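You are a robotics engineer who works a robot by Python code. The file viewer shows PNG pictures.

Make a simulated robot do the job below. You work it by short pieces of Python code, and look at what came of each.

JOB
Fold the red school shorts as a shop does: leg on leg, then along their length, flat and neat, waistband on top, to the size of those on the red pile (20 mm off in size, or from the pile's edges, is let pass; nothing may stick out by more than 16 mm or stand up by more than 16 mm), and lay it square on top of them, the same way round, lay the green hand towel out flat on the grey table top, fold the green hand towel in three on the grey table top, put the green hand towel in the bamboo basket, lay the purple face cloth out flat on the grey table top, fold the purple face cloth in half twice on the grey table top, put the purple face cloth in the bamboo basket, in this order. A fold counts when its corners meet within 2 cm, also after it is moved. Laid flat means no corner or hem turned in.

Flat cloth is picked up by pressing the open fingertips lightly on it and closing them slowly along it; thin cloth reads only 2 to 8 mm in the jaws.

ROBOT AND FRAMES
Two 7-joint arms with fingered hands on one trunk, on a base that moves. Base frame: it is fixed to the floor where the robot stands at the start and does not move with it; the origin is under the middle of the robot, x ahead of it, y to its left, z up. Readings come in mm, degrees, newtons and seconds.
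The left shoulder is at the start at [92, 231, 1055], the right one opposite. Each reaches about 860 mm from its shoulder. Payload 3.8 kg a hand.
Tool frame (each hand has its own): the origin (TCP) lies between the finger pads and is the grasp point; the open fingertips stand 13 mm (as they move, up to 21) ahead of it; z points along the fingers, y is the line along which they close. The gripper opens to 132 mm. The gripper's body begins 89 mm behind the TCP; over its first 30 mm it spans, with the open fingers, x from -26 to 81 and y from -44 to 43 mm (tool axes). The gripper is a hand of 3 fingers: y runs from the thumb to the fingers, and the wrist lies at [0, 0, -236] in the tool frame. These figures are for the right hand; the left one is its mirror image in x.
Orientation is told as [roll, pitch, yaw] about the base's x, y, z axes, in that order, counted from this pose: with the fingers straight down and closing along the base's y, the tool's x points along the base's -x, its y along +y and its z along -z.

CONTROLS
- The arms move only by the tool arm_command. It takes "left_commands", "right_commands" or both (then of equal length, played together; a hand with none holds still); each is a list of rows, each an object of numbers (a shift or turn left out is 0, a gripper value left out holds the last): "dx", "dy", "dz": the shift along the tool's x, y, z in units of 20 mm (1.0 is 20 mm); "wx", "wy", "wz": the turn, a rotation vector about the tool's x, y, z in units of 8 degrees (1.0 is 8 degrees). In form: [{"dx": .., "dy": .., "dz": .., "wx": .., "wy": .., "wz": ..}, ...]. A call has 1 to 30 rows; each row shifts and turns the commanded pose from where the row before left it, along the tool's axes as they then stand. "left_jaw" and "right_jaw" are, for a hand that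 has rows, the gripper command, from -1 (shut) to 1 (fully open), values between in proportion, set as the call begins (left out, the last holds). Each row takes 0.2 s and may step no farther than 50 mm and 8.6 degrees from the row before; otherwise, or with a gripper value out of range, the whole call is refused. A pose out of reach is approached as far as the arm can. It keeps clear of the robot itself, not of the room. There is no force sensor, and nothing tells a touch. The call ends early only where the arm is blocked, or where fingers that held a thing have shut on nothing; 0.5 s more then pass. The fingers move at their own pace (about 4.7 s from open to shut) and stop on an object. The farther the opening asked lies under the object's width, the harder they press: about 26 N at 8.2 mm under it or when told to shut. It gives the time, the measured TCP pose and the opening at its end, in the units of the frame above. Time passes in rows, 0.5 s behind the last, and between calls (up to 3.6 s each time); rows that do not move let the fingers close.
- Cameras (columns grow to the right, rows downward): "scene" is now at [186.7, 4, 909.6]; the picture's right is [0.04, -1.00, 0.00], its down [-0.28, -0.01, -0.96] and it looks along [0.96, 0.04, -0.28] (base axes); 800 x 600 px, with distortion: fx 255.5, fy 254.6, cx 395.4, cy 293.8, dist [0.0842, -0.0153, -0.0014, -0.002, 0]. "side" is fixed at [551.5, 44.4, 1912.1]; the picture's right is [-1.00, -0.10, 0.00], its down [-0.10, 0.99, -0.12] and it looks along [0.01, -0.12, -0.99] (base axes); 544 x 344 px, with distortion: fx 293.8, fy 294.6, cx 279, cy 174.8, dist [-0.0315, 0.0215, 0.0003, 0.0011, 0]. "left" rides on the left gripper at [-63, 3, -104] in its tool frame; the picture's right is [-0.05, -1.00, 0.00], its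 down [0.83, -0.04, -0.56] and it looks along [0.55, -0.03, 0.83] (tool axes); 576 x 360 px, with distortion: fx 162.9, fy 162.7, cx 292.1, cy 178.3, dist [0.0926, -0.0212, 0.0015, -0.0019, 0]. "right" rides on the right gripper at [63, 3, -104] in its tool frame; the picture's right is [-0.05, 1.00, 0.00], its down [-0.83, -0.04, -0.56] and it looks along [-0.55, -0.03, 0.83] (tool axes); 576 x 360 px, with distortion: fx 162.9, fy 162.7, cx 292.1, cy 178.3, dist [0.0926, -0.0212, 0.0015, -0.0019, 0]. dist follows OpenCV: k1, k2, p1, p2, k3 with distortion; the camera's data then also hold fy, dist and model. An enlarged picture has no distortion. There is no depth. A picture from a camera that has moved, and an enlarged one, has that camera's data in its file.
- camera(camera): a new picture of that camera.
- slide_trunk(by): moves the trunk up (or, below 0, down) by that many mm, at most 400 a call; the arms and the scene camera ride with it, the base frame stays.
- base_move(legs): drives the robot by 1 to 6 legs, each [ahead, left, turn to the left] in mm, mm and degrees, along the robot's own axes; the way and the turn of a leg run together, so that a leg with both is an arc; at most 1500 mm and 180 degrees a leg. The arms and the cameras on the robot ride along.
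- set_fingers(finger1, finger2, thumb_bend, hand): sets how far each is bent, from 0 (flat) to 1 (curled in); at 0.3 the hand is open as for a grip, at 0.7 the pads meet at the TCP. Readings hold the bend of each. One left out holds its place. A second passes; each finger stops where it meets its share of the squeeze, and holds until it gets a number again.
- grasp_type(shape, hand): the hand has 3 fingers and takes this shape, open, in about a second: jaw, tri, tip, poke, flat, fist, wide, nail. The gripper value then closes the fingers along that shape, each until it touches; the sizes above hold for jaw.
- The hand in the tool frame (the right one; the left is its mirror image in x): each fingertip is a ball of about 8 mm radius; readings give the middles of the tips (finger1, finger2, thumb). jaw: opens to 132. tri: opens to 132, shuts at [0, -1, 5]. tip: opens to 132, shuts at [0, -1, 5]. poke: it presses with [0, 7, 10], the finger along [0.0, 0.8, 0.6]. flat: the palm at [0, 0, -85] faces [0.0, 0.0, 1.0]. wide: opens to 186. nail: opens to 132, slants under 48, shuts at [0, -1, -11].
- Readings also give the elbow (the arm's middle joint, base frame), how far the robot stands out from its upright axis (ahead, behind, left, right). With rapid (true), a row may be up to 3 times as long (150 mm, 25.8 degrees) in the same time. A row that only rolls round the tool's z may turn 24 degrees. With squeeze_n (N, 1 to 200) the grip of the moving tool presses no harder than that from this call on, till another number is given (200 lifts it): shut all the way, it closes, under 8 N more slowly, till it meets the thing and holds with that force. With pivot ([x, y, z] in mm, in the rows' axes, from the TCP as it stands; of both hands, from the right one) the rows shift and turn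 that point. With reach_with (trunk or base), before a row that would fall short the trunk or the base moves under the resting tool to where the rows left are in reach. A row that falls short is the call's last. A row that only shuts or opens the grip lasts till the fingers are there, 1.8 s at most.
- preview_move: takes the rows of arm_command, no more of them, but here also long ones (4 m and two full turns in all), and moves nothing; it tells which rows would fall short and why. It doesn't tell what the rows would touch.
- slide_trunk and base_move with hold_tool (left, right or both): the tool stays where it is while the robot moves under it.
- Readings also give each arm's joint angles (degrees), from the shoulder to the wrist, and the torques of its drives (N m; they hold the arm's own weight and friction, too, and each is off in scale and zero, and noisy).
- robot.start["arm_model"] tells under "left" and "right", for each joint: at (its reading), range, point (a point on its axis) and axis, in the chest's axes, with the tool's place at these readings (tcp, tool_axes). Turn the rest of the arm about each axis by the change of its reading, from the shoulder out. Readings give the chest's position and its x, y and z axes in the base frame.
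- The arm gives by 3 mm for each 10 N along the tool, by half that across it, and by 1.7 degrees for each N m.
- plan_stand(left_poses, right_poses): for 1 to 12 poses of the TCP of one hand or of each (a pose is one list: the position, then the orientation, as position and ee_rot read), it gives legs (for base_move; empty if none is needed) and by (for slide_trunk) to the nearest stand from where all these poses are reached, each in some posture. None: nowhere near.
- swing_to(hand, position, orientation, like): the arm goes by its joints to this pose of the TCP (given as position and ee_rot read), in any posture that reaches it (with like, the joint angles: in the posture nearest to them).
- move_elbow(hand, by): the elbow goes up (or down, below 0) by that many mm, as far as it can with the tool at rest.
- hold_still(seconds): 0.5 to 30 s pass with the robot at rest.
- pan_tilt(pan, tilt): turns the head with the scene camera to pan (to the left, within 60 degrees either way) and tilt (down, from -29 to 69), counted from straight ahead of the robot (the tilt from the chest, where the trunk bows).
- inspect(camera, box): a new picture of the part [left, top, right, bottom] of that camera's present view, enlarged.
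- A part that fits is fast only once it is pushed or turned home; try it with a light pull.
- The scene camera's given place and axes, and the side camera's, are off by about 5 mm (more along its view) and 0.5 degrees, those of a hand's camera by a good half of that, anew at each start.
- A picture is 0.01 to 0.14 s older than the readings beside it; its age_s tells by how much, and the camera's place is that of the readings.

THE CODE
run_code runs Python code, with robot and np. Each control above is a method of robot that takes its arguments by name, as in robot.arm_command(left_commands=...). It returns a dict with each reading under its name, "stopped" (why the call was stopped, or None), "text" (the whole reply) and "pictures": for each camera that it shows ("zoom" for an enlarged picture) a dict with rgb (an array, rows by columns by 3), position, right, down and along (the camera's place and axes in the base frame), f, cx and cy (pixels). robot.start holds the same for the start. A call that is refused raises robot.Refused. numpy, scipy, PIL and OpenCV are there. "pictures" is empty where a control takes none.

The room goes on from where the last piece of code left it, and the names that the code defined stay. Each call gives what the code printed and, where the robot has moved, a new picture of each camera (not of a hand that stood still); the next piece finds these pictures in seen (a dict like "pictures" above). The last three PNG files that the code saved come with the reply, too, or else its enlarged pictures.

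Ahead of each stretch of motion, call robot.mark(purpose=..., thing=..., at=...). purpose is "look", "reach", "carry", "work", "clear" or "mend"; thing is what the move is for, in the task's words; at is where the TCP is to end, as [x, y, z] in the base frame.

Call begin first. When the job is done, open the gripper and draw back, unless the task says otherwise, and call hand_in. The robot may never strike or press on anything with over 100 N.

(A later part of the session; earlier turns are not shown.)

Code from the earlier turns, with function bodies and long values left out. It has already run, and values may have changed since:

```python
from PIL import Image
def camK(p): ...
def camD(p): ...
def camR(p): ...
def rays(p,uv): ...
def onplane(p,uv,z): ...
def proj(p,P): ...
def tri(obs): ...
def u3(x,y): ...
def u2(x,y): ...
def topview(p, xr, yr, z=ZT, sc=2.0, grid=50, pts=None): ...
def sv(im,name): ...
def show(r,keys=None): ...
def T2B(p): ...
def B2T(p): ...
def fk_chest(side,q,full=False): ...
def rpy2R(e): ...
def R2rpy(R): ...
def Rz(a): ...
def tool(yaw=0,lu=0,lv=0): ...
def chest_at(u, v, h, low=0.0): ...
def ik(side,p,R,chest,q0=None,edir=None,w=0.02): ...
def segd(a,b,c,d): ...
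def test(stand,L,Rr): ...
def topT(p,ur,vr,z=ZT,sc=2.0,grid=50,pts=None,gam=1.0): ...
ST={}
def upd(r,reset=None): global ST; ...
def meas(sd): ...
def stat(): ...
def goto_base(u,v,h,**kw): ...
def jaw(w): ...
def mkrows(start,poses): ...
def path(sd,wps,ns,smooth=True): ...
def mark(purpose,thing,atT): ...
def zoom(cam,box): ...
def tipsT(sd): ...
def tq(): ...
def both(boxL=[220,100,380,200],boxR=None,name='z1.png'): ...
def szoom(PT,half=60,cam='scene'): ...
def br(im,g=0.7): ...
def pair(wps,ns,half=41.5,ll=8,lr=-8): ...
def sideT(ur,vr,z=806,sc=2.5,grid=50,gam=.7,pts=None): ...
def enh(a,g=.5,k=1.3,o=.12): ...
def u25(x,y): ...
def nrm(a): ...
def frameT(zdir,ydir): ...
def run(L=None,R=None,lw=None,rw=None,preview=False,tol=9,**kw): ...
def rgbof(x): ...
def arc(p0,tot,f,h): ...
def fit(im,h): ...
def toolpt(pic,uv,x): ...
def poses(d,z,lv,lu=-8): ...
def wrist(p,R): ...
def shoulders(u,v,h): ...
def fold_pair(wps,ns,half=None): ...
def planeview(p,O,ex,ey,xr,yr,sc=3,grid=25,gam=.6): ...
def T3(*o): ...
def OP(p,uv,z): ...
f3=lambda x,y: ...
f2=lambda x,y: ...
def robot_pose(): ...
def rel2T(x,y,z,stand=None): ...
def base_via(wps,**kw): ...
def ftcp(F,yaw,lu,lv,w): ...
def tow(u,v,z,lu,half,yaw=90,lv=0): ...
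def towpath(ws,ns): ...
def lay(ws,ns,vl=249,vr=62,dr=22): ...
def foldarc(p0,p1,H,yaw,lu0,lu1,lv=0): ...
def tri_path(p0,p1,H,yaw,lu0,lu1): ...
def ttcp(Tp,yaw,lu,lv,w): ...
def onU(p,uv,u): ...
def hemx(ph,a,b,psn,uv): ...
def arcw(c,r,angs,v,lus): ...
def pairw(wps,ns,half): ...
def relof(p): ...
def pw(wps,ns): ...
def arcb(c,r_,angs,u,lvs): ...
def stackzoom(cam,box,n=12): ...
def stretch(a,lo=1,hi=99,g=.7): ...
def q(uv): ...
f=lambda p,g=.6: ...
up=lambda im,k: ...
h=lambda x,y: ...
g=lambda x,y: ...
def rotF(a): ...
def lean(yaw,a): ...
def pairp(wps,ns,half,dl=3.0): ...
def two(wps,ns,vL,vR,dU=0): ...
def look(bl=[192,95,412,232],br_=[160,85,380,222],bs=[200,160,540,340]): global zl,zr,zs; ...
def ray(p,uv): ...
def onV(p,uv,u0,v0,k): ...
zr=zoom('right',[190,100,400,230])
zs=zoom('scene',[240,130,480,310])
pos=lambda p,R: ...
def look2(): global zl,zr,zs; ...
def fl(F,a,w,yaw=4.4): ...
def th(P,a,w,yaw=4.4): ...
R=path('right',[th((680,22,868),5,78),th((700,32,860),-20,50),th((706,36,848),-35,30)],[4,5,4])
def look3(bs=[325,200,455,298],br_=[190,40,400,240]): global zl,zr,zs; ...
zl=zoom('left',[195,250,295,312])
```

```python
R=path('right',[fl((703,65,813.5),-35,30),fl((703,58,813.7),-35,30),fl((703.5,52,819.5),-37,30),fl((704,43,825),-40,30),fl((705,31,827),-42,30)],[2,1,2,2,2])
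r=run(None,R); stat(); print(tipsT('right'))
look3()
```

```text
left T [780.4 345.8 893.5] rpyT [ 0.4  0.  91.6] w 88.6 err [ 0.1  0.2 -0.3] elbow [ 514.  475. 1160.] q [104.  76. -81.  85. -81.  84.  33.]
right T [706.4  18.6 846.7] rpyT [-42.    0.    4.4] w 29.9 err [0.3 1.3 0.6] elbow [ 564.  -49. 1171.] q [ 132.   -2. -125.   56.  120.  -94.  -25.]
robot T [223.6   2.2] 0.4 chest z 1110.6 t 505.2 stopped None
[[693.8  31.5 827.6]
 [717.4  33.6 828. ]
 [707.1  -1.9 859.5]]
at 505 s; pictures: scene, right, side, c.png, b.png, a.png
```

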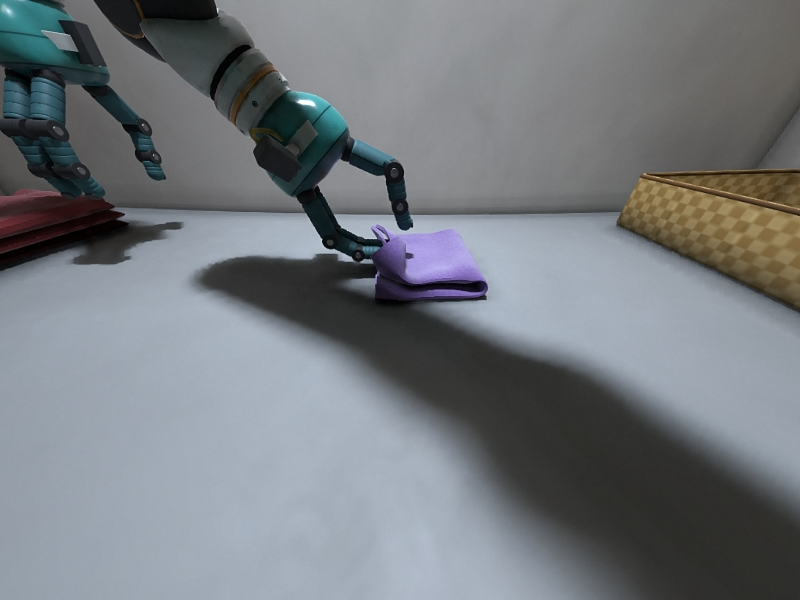

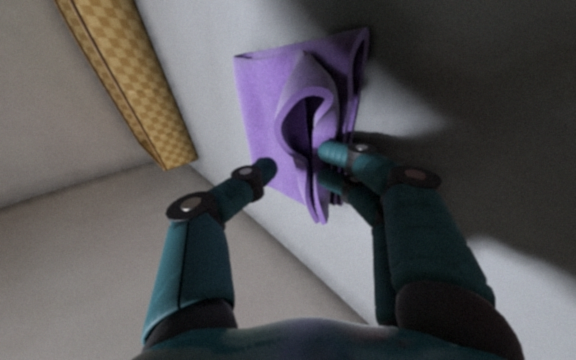

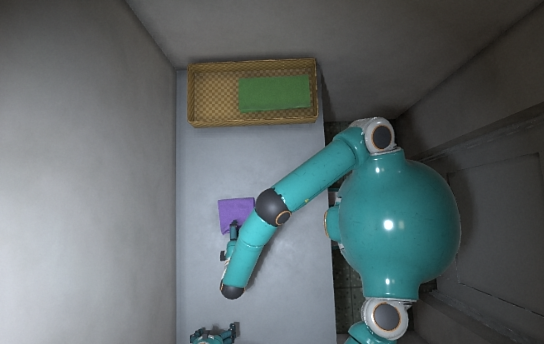

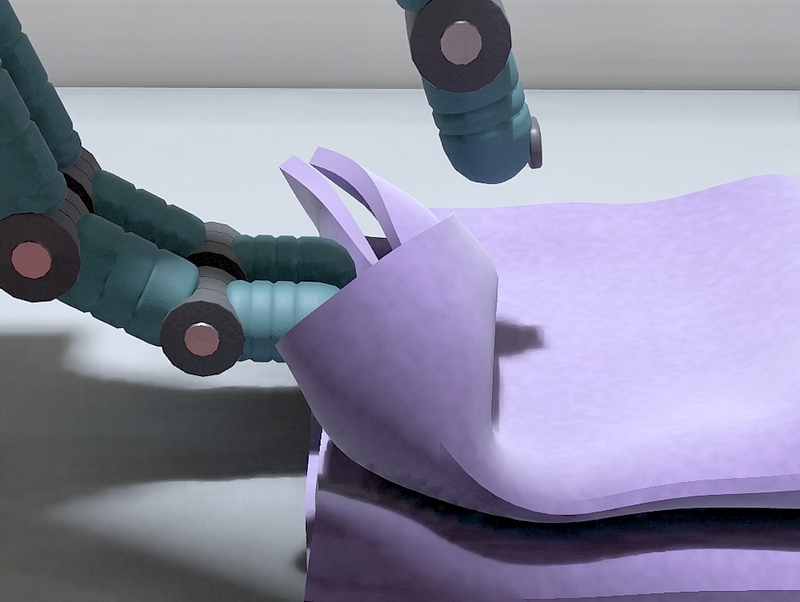

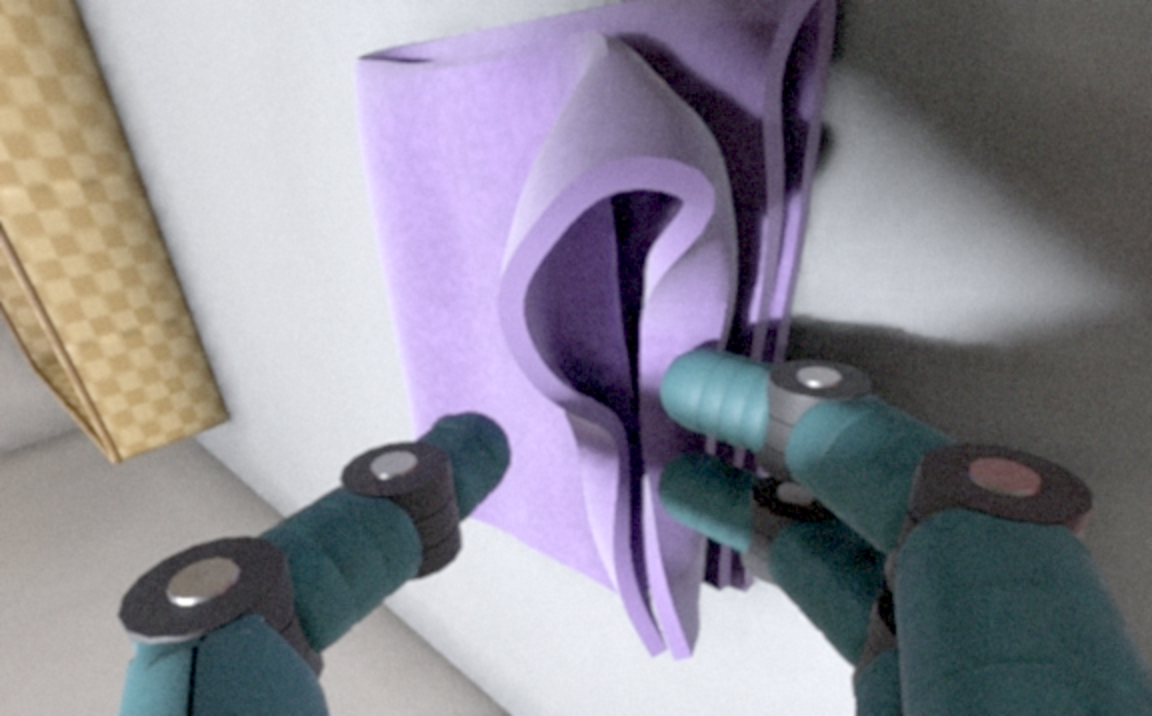

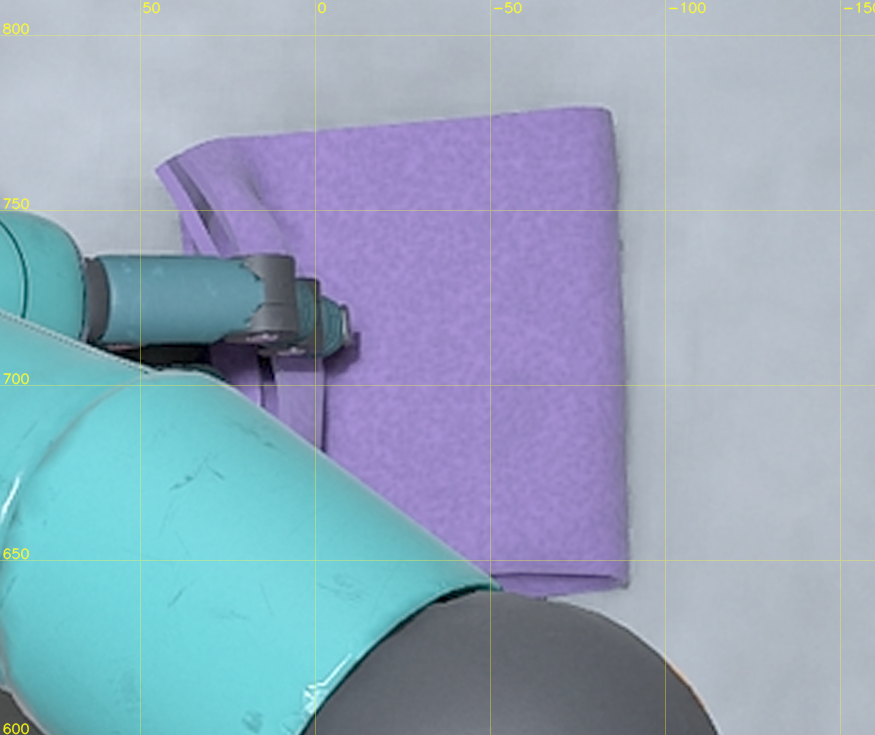

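```python
tp=tipsT('right')
print(proj(zr,T2B(tp))*2, proj(zs,T2B(tp)))
for nm,uv,v0 in [('inner',(650,430),17.5),('outer',(625,440),12),('tube back',(502,300),-2)]:
    print(nm,onV(zr,(uv[0]/2,uv[1]/2),700,v0,0))
print('TR',T3((zr,(682/2,660/2)),(zs,(287,162))),'BR',T3((zr,(658/2,655/2)),(zs,(316,154))))
print('tube tip',T3((zr,(712/2,185/2)),(zs,(278,345))))
zl=zoom('left',[195,250,295,312]); sv(np.array(Image.fromarray(f(zl)).resize((1152,716),Image.BICUBIC)),'a.png')
```

```text
[[681.8 393.3]
 [675.6 494.5]
 [452.1 453. ]] [[315.9 328.5]
 [313.5 277.3]
 [489.5 145.4]]
inner [713.2  17.5 815.5]
outer [717.3  12.  817.7]
tube back [679.3  -2.  843.1]
TR (array([759.,  44., 836.]), [2.4, 2.4]) BR (array([762.,  37., 836.]), [2.5, 2.5])
tube tip (array([655.,  37., 841.]), [2.5, 2.5])
at 505 s; pictures: a.png
```

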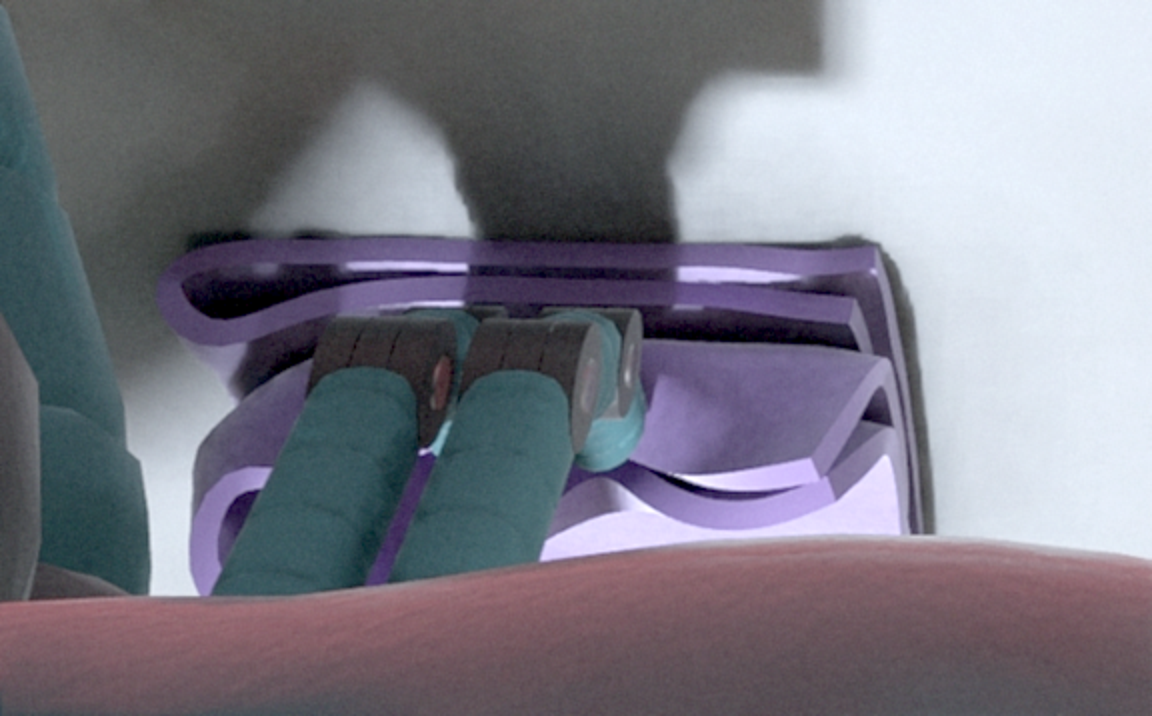

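```python
R=path('right',[fl((707,50,828),-30,38),fl((710,66,826),-10,42)],[3,4])
r=run(None,R,rw=42); stat(); print(tipsT('right'))
look3()
```

```text
left T [780.4 346.1 893.5] rpyT [ 0.3  0.  91.6] w 88.6 err [ 0.1  0.5 -0.3] elbow [ 514.  476. 1160.] q [104.  76. -81.  85. -81.  84.  33.]
right T [711.4  39.5 836.1] rpyT [-10.   -0.1   4.5] w 41.8 err [-0.7  1.1  0.1] elbow [ 598. -152. 1222.] q [ 134.   20. -117.   79.  120.  -65.  -22.]
robot T [223.5   2.2] 0.4 chest z 1110.1 t 507.2 stopped None
[[697.   66.5 826.4]
 [721.7  68.4 825.4]
 [713.7   8.4 837.7]]
at 507 s; pictures: scene, right, side, c.png, b.png, a.png
```

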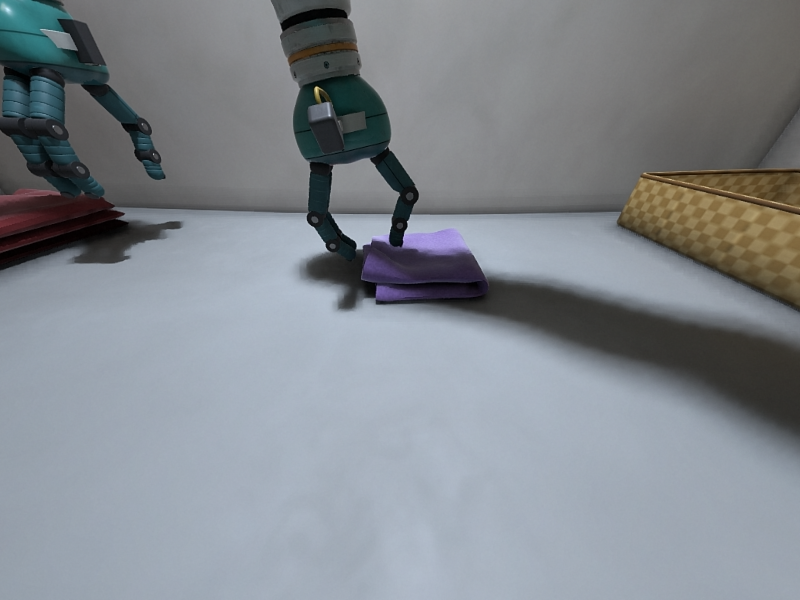

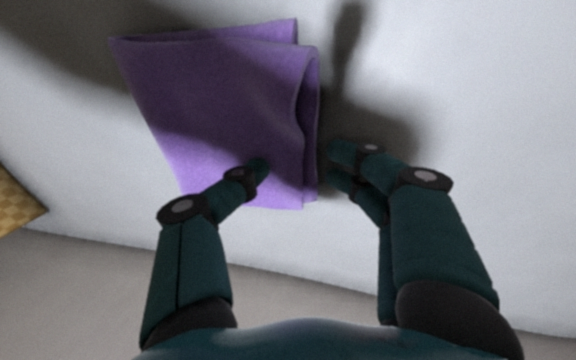

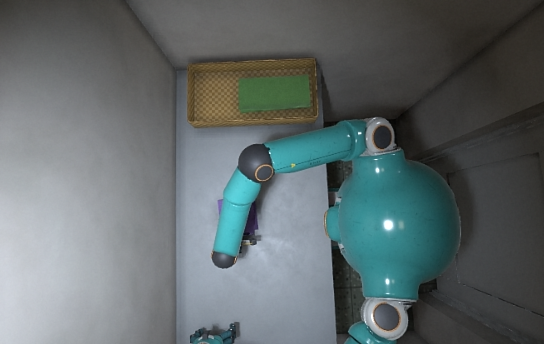

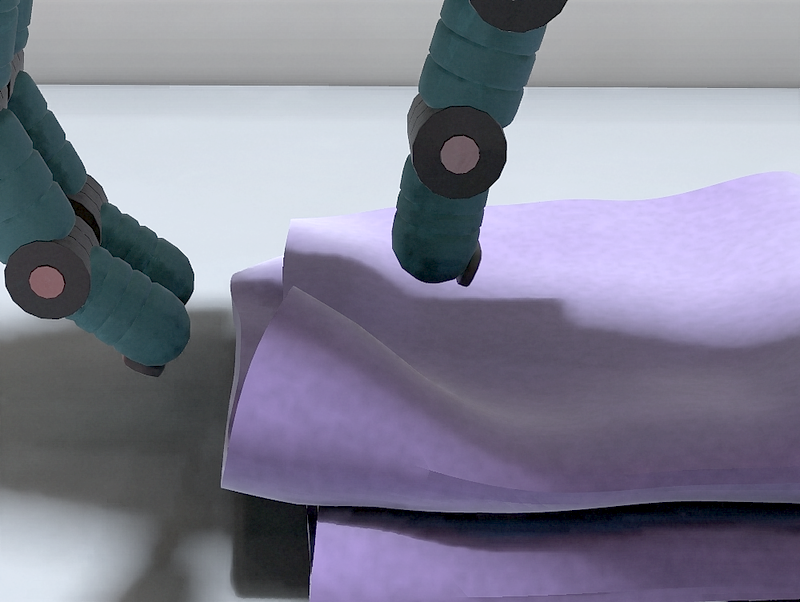

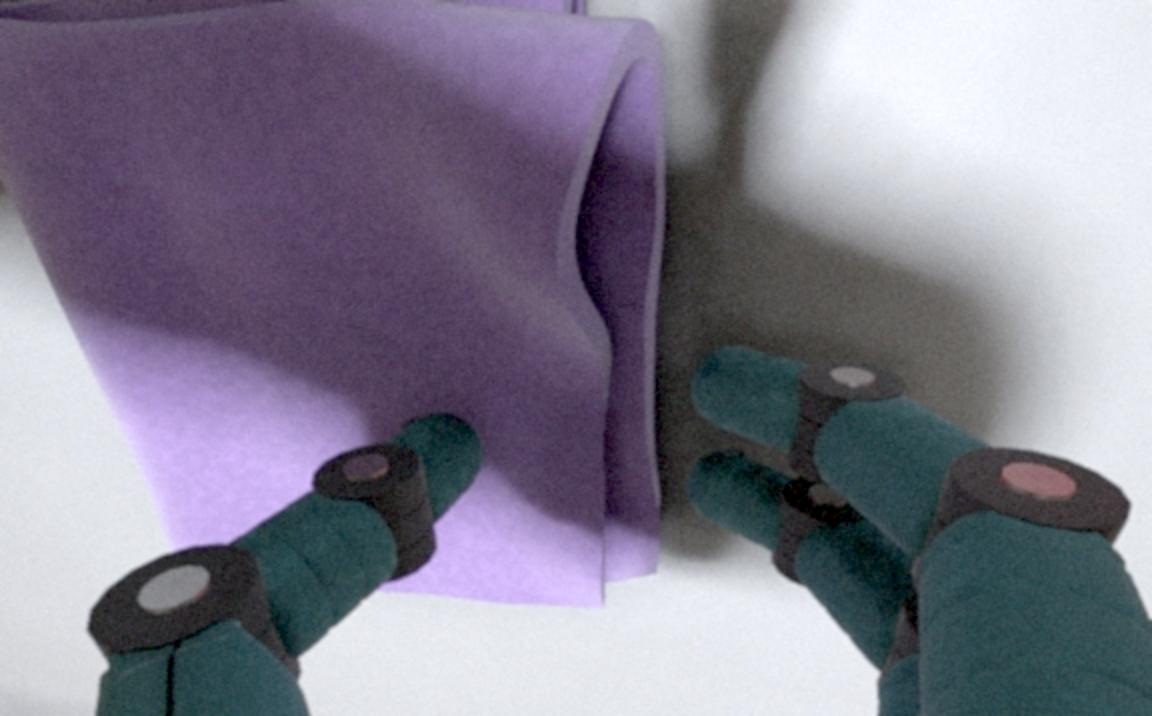

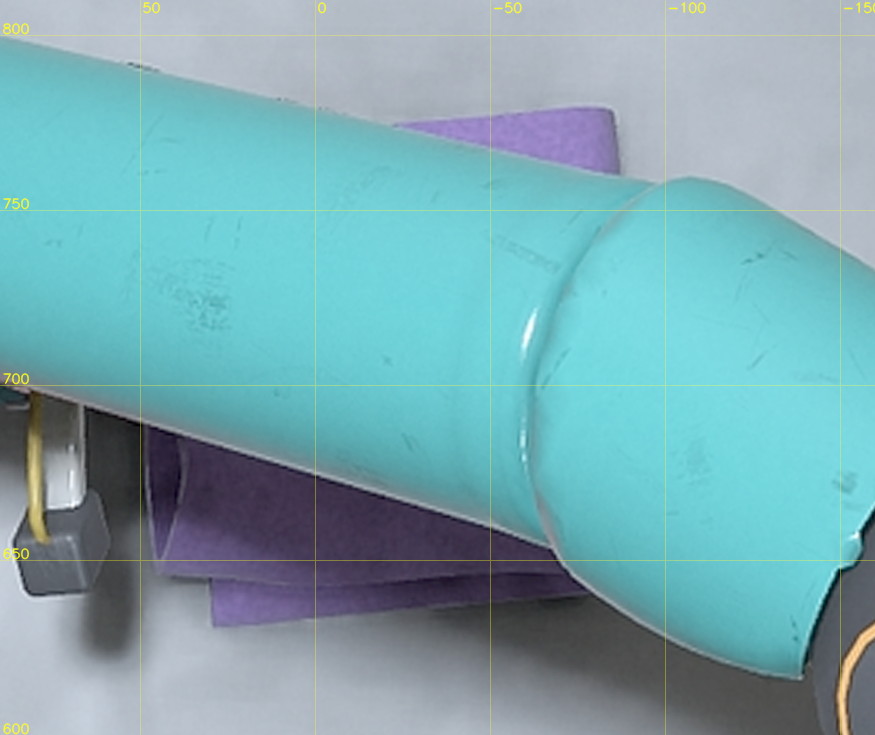

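```python
zl=zoom('left',[195,250,295,312]); sv(np.array(Image.fromarray(f(zl)).resize((1152,716),Image.BICUBIC)),'a.png')
print(proj(zl,T2B(tipsT('right')))*2)
print(proj(zl,T2B([[720,36,800],[720,50,812],[720,50,816],[720,50,820],[720,40,822]]))*2)
```

```text
[[482.2 272.4]
 [631.1 267.5]
 [589.9 510. ]]
[[660.2 220.1]
 [643.1 244.9]
 [638.4 267.7]
 [633.7 290.8]
 [634.3 331.4]]
at 507 s; pictures: a.png
```

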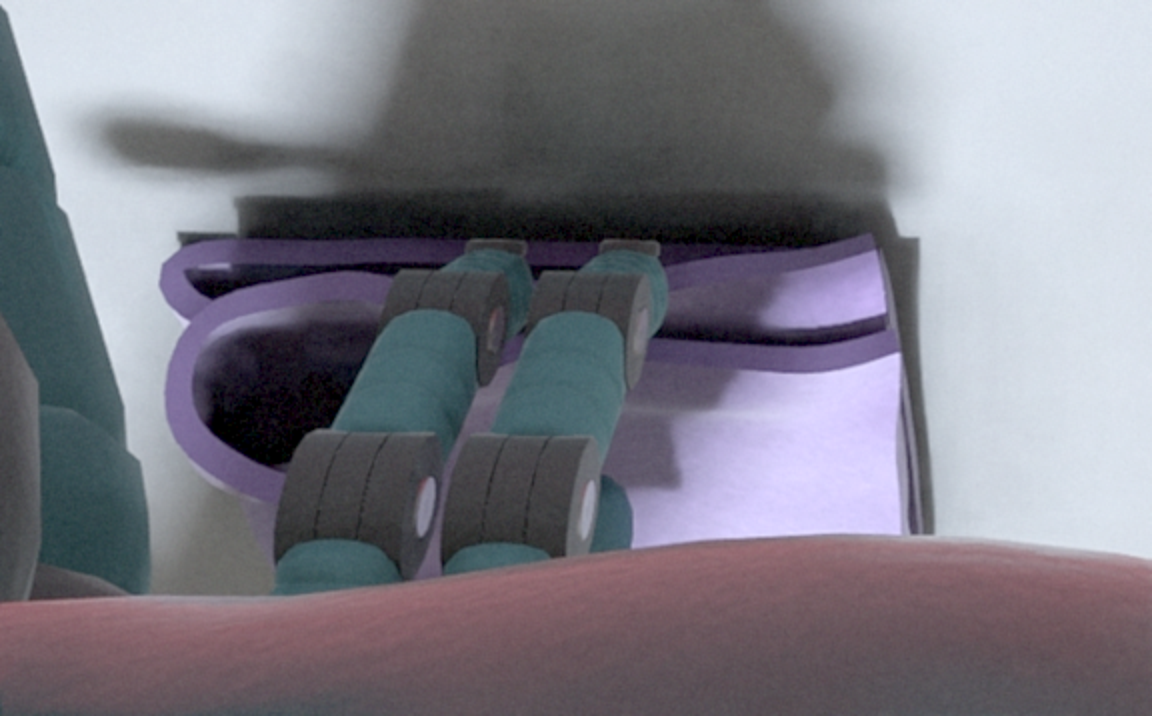

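```python
R=path('right',[th((714,4,825),-8,42)],[3])
r=run(None,R); print(tipsT('right'))
R=path('right',[th((714,4,824.5),-10,25)],[4])
r=run(None,R,rw=25); stat(); print(tipsT('right'))
look3(br_=[200,70,390,230])
```

```text
[[697.2  62.6 815.6]
 [722.   64.6 814.6]
 [713.8   4.2 825. ]]
left T [780.7 345.9 893.4] rpyT [ 0.4  0.  91.6] w 88.6 err [ 0.5  0.3 -0.4] elbow [ 514.  475. 1161.] q [103.  75. -81.  85. -81.  83.  33.]
right T [711.8  27.  825.2] rpyT [-10.   -0.1   4.5] w 20.9 err [-0.5  1.2  0.5] elbow [ 600. -158. 1220.] q [ 133.   21. -119.   81.  119.  -63.  -22.]
robot T [223.6   2.2] 0.4 chest z 1111.7 t 509.5 stopped None
[[697.9  40.1 817.9]
 [722.1  42.2 818.2]
 [713.1  12.1 825.8]]
at 510 s; pictures: scene, right, side, c.png, b.png, a.png
```

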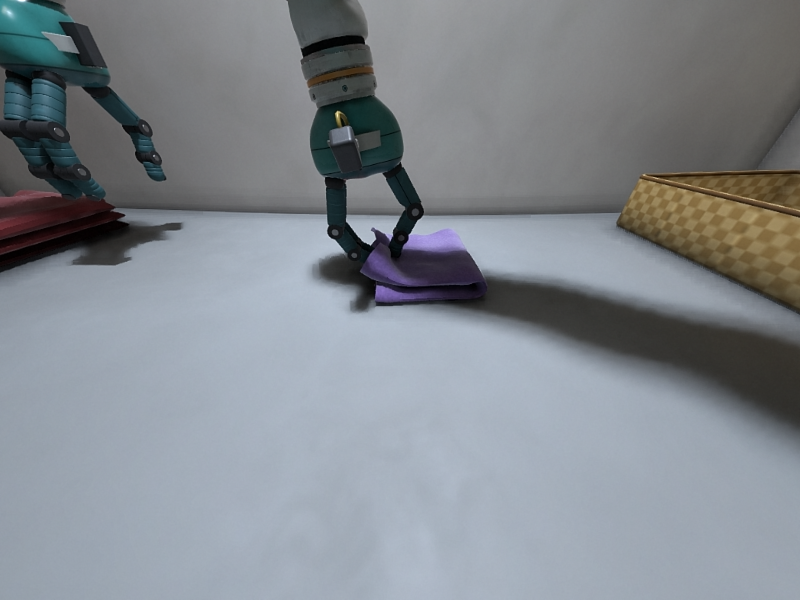

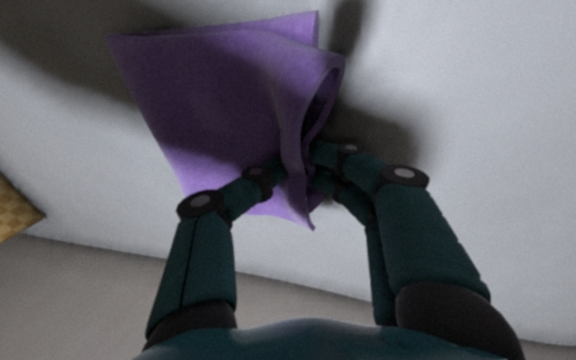

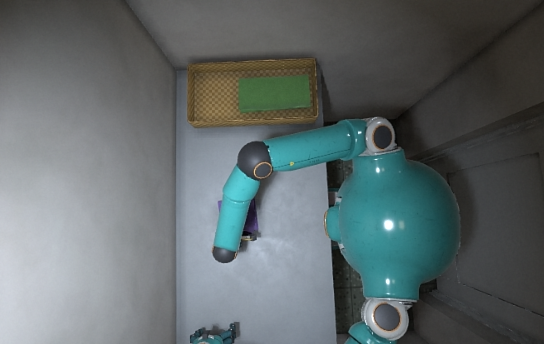

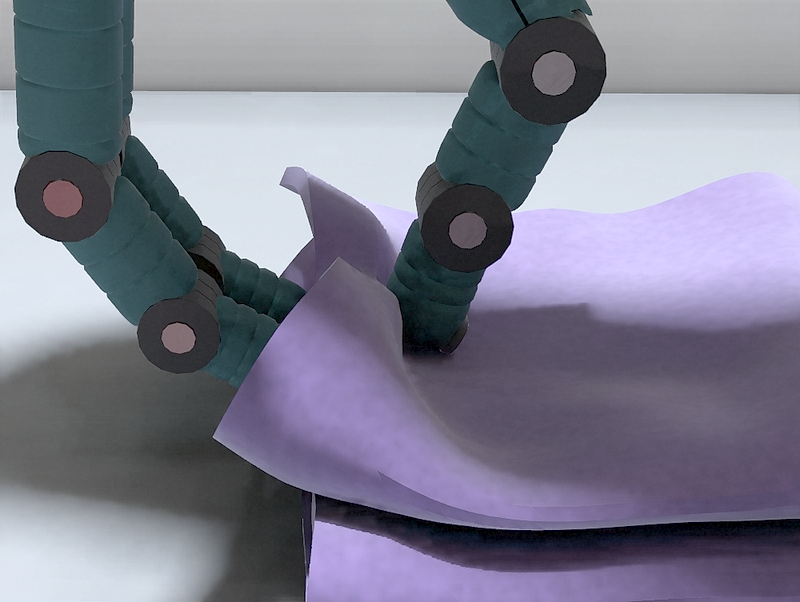

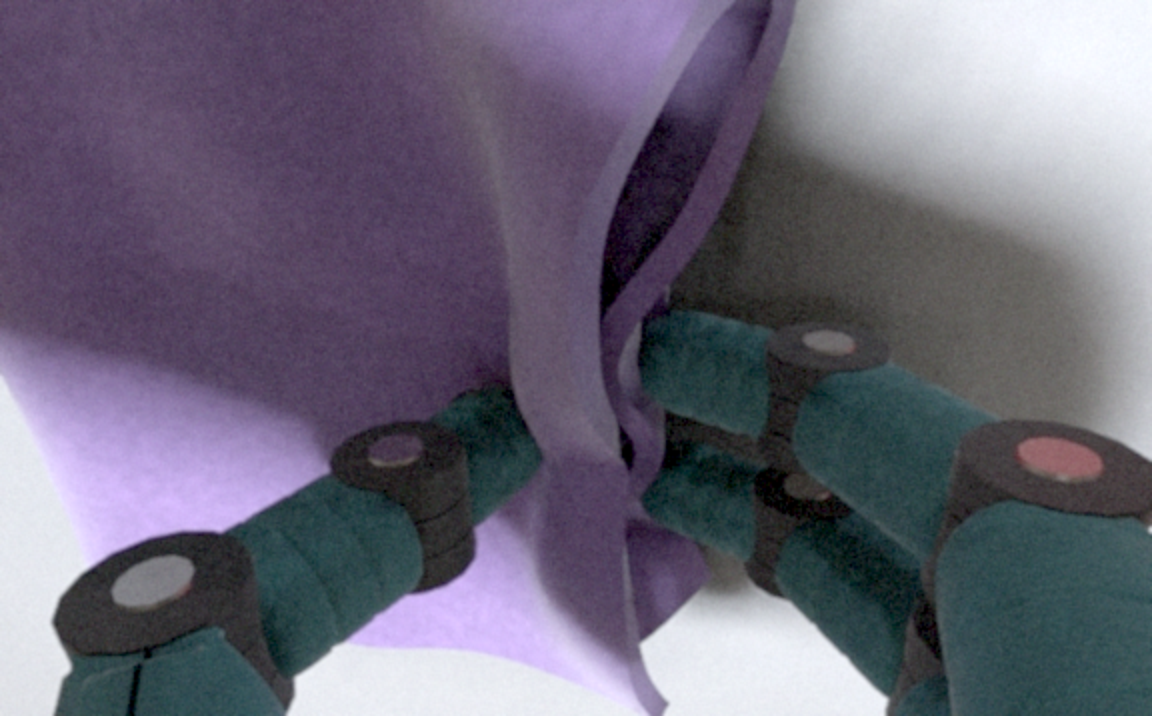

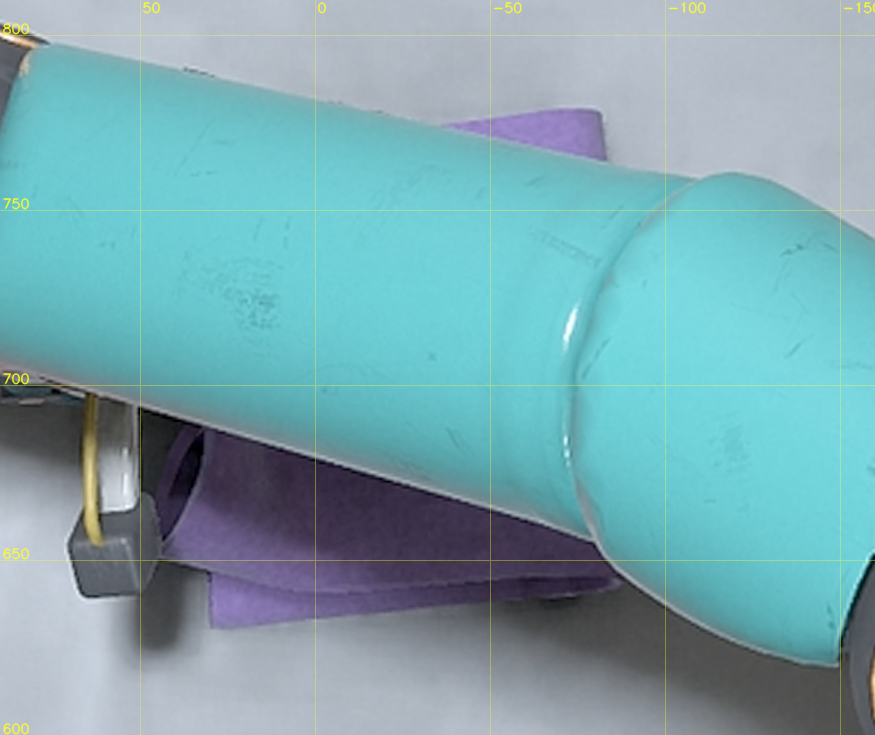

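```python
zl=zoom('left',[195,250,295,312]); sv(np.array(Image.fromarray(f(zl)).resize((1152,716),Image.BICUBIC)),'a.png')
z2=zoom('right',[265,130,345,210]); sv(np.array(Image.fromarray(f(z2,0.5)).resize((1152,716),Image.BICUBIC)),'b.png')
print(ST['right_bend'],ST['right_fingertips'])
```

```text
[0.67, 0.66, 0.64] [[12.8, 15.2, 4.7], [-11.5, 15.3, 4.4], [-0.1, -14.8, 2.0]]
at 510 s; pictures: a.png, b.png
```

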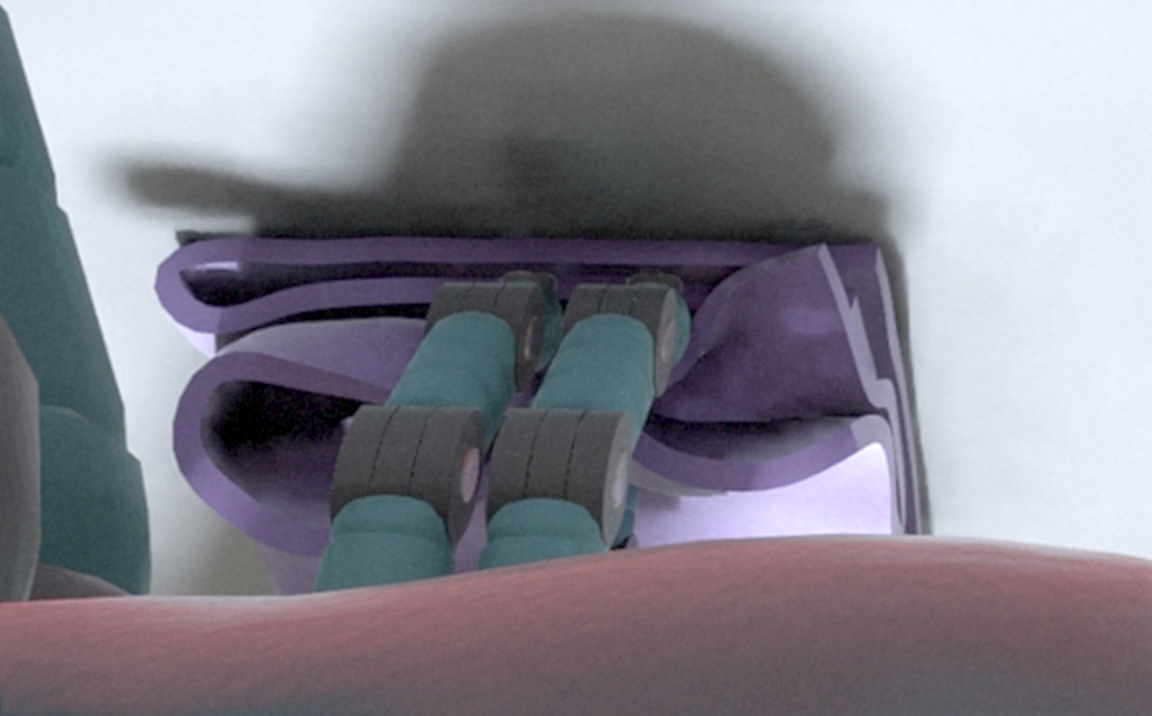

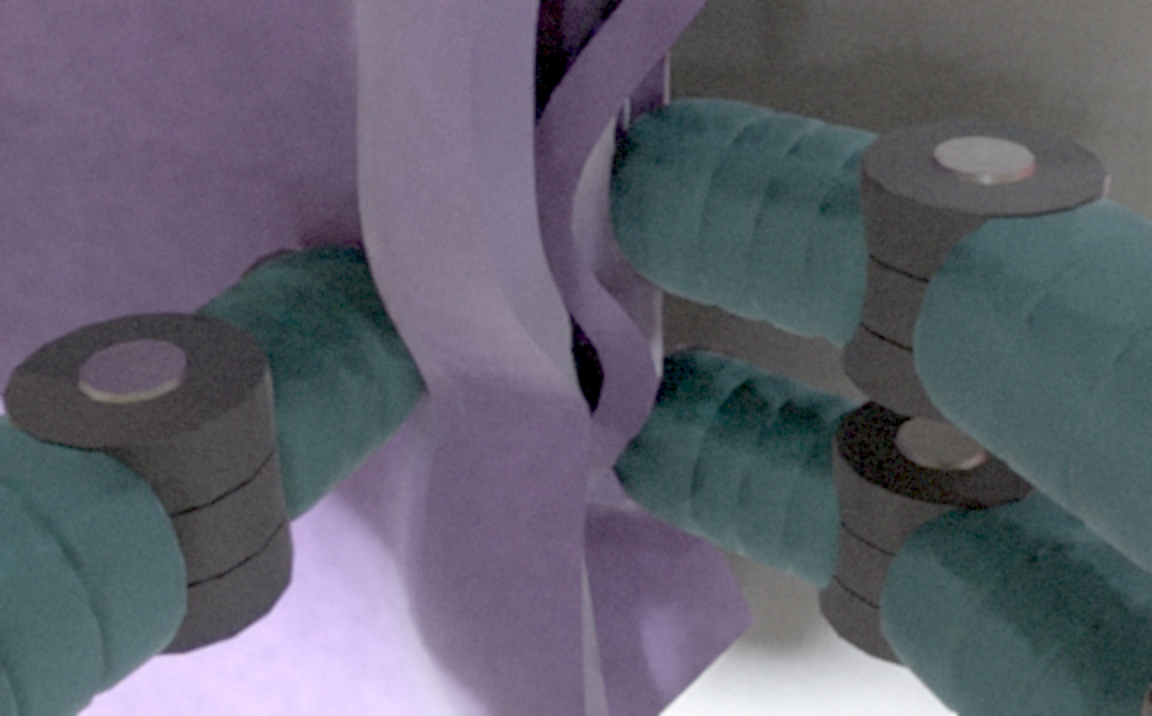

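```python
R=path('right',[((712,25,828),lean(4.4,-9)),((712,22,829),lean(4.4,-9))],[1,3])
r=run(None,R,rw=1); print(ST['right_width'],tipsT('right'))
R=path('right',[((712.5,15,840),lean(4.4,-16)),((713,-6,862),lean(4.4,-26))],[2,3])
r=run(None,R); stat(); print(tipsT('right'))
look2()
```

```text
12.4 [[698.7  31.  823.4]
 [722.4  34.4 822.5]
 [712.6  11.4 828.8]]
left T [780.8 345.9 893.4] rpyT [ 0.4  0.  91.6] w 88.6 err [ 0.6  0.3 -0.4] elbow [ 514.  476. 1160.] q [104.  76. -81.  85. -81.  84.  33.]
right T [712.9  -4.9 862.4] rpyT [-25.8   0.    4.5] w 9.5 err [-0.1  1.1  0.4] elbow [ 585. -126. 1235.] q [ 138.   16. -122.   76.  121.  -77.  -23.]
robot T [223.6   2.2] 0.4 chest z 1109.9 t 512.5 stopped None
[[699.8   0.6 854.5]
 [723.7   4.6 853.7]
 [713.9 -15.6 865.6]]
at 512 s; pictures: scene, right, side, c.png, b.png, a.png
```

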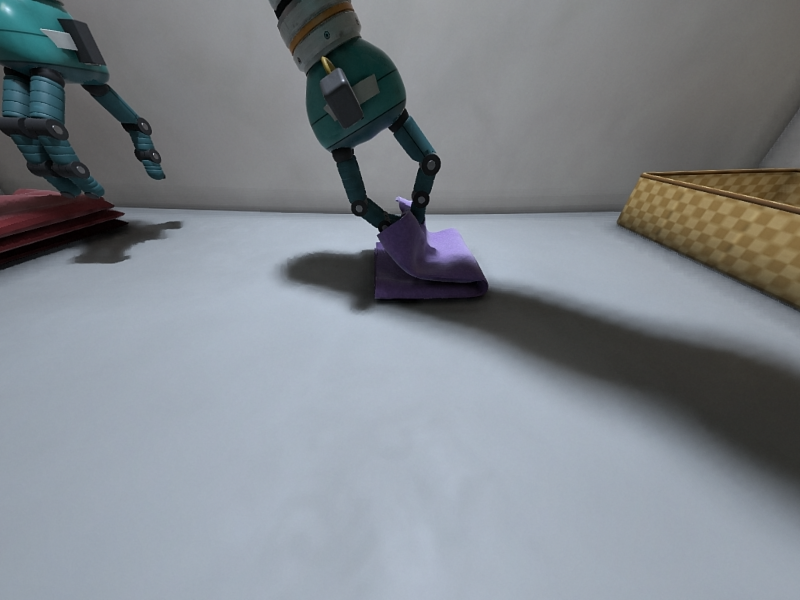

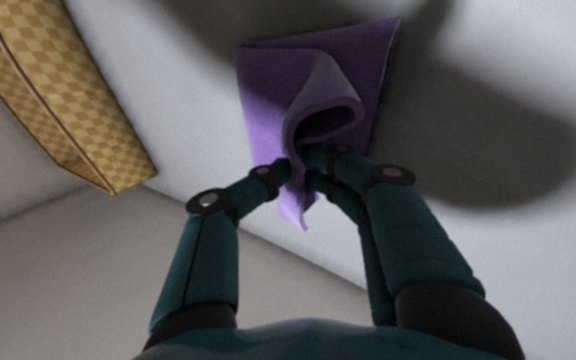

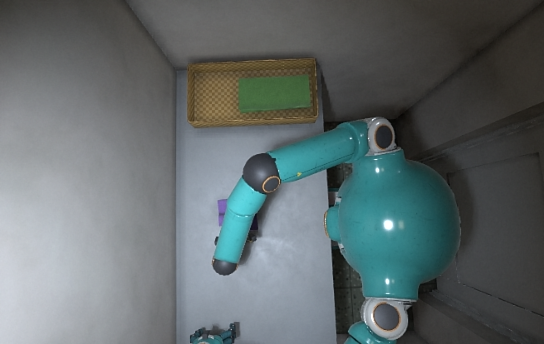

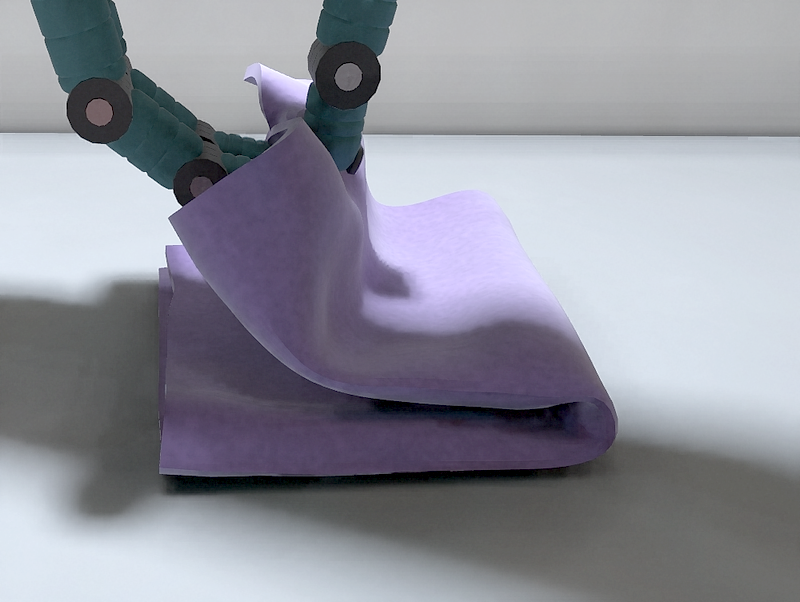

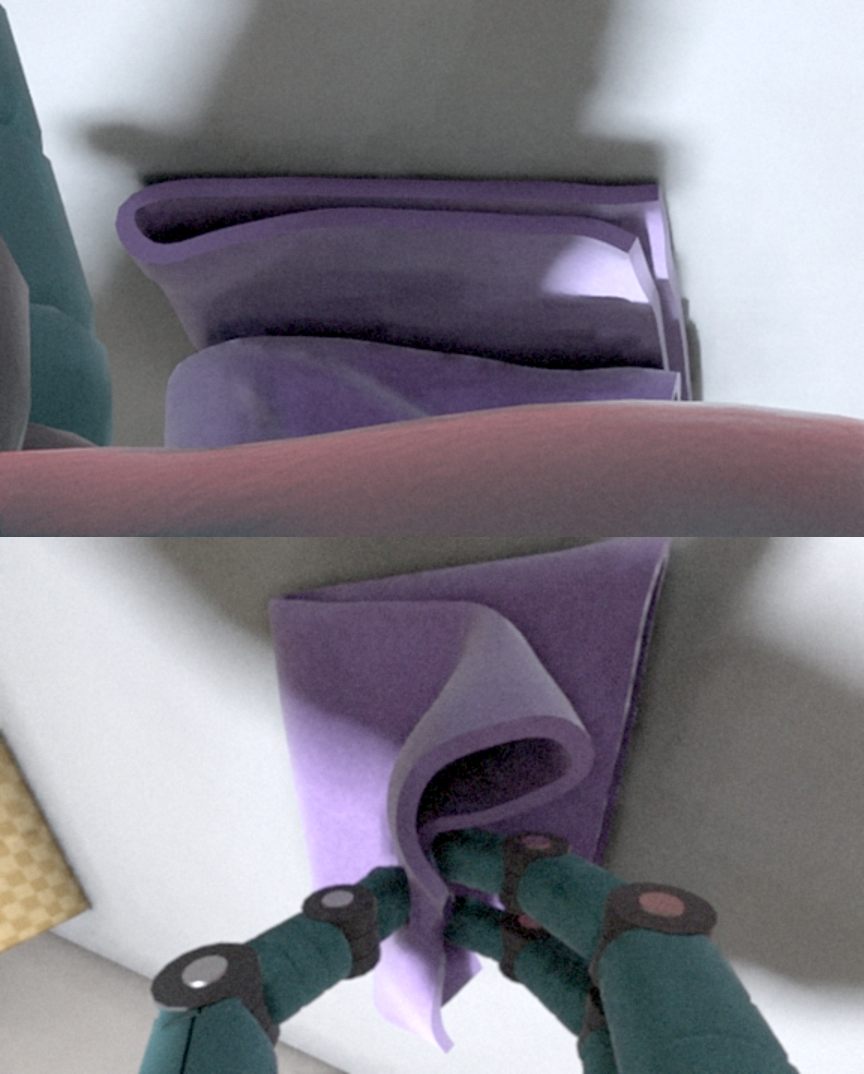

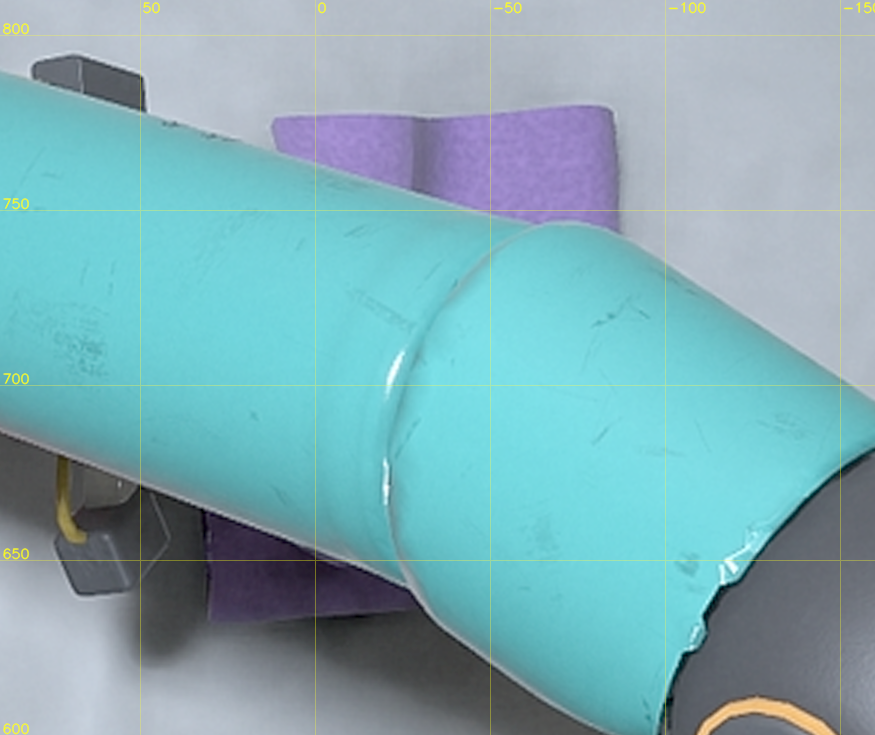

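```python
R=path('right',[((715,-40,888),lean(4.4,-20)),((716.5,-72,906),lean(4.4,-12))],[3,3])
r=run(None,R); stat(); print(tipsT('right'))
look2()
zs=zoom('scene',[335,140,575,320]); sv(f(zs),'c.png')
```

```text
left T [780.7 345.8 893.3] rpyT [ 0.4  0.  91.6] w 88.6 err [ 0.4  0.2 -0.5] elbow [ 514.  476. 1160.] q [104.  76. -81.  85. -81.  84.  33.]
right T [717.  -71.8 905.6] rpyT [-12.   -0.1   4.7] w 8.2 err [ 0.5  0.2 -0.4] elbow [ 579. -245. 1286.] q [ 143.   39. -121.   95.  119.  -67.  -27.]
robot T [223.6   2.2] 0.4 chest z 1109.6 t 514.2 stopped None
[[704.5 -64.6 897.9]
 [729.3 -61.6 898.8]
 [718.2 -82.1 905.2]]
at 514 s; pictures: scene, right, side, b.png, a.png, c.png
```

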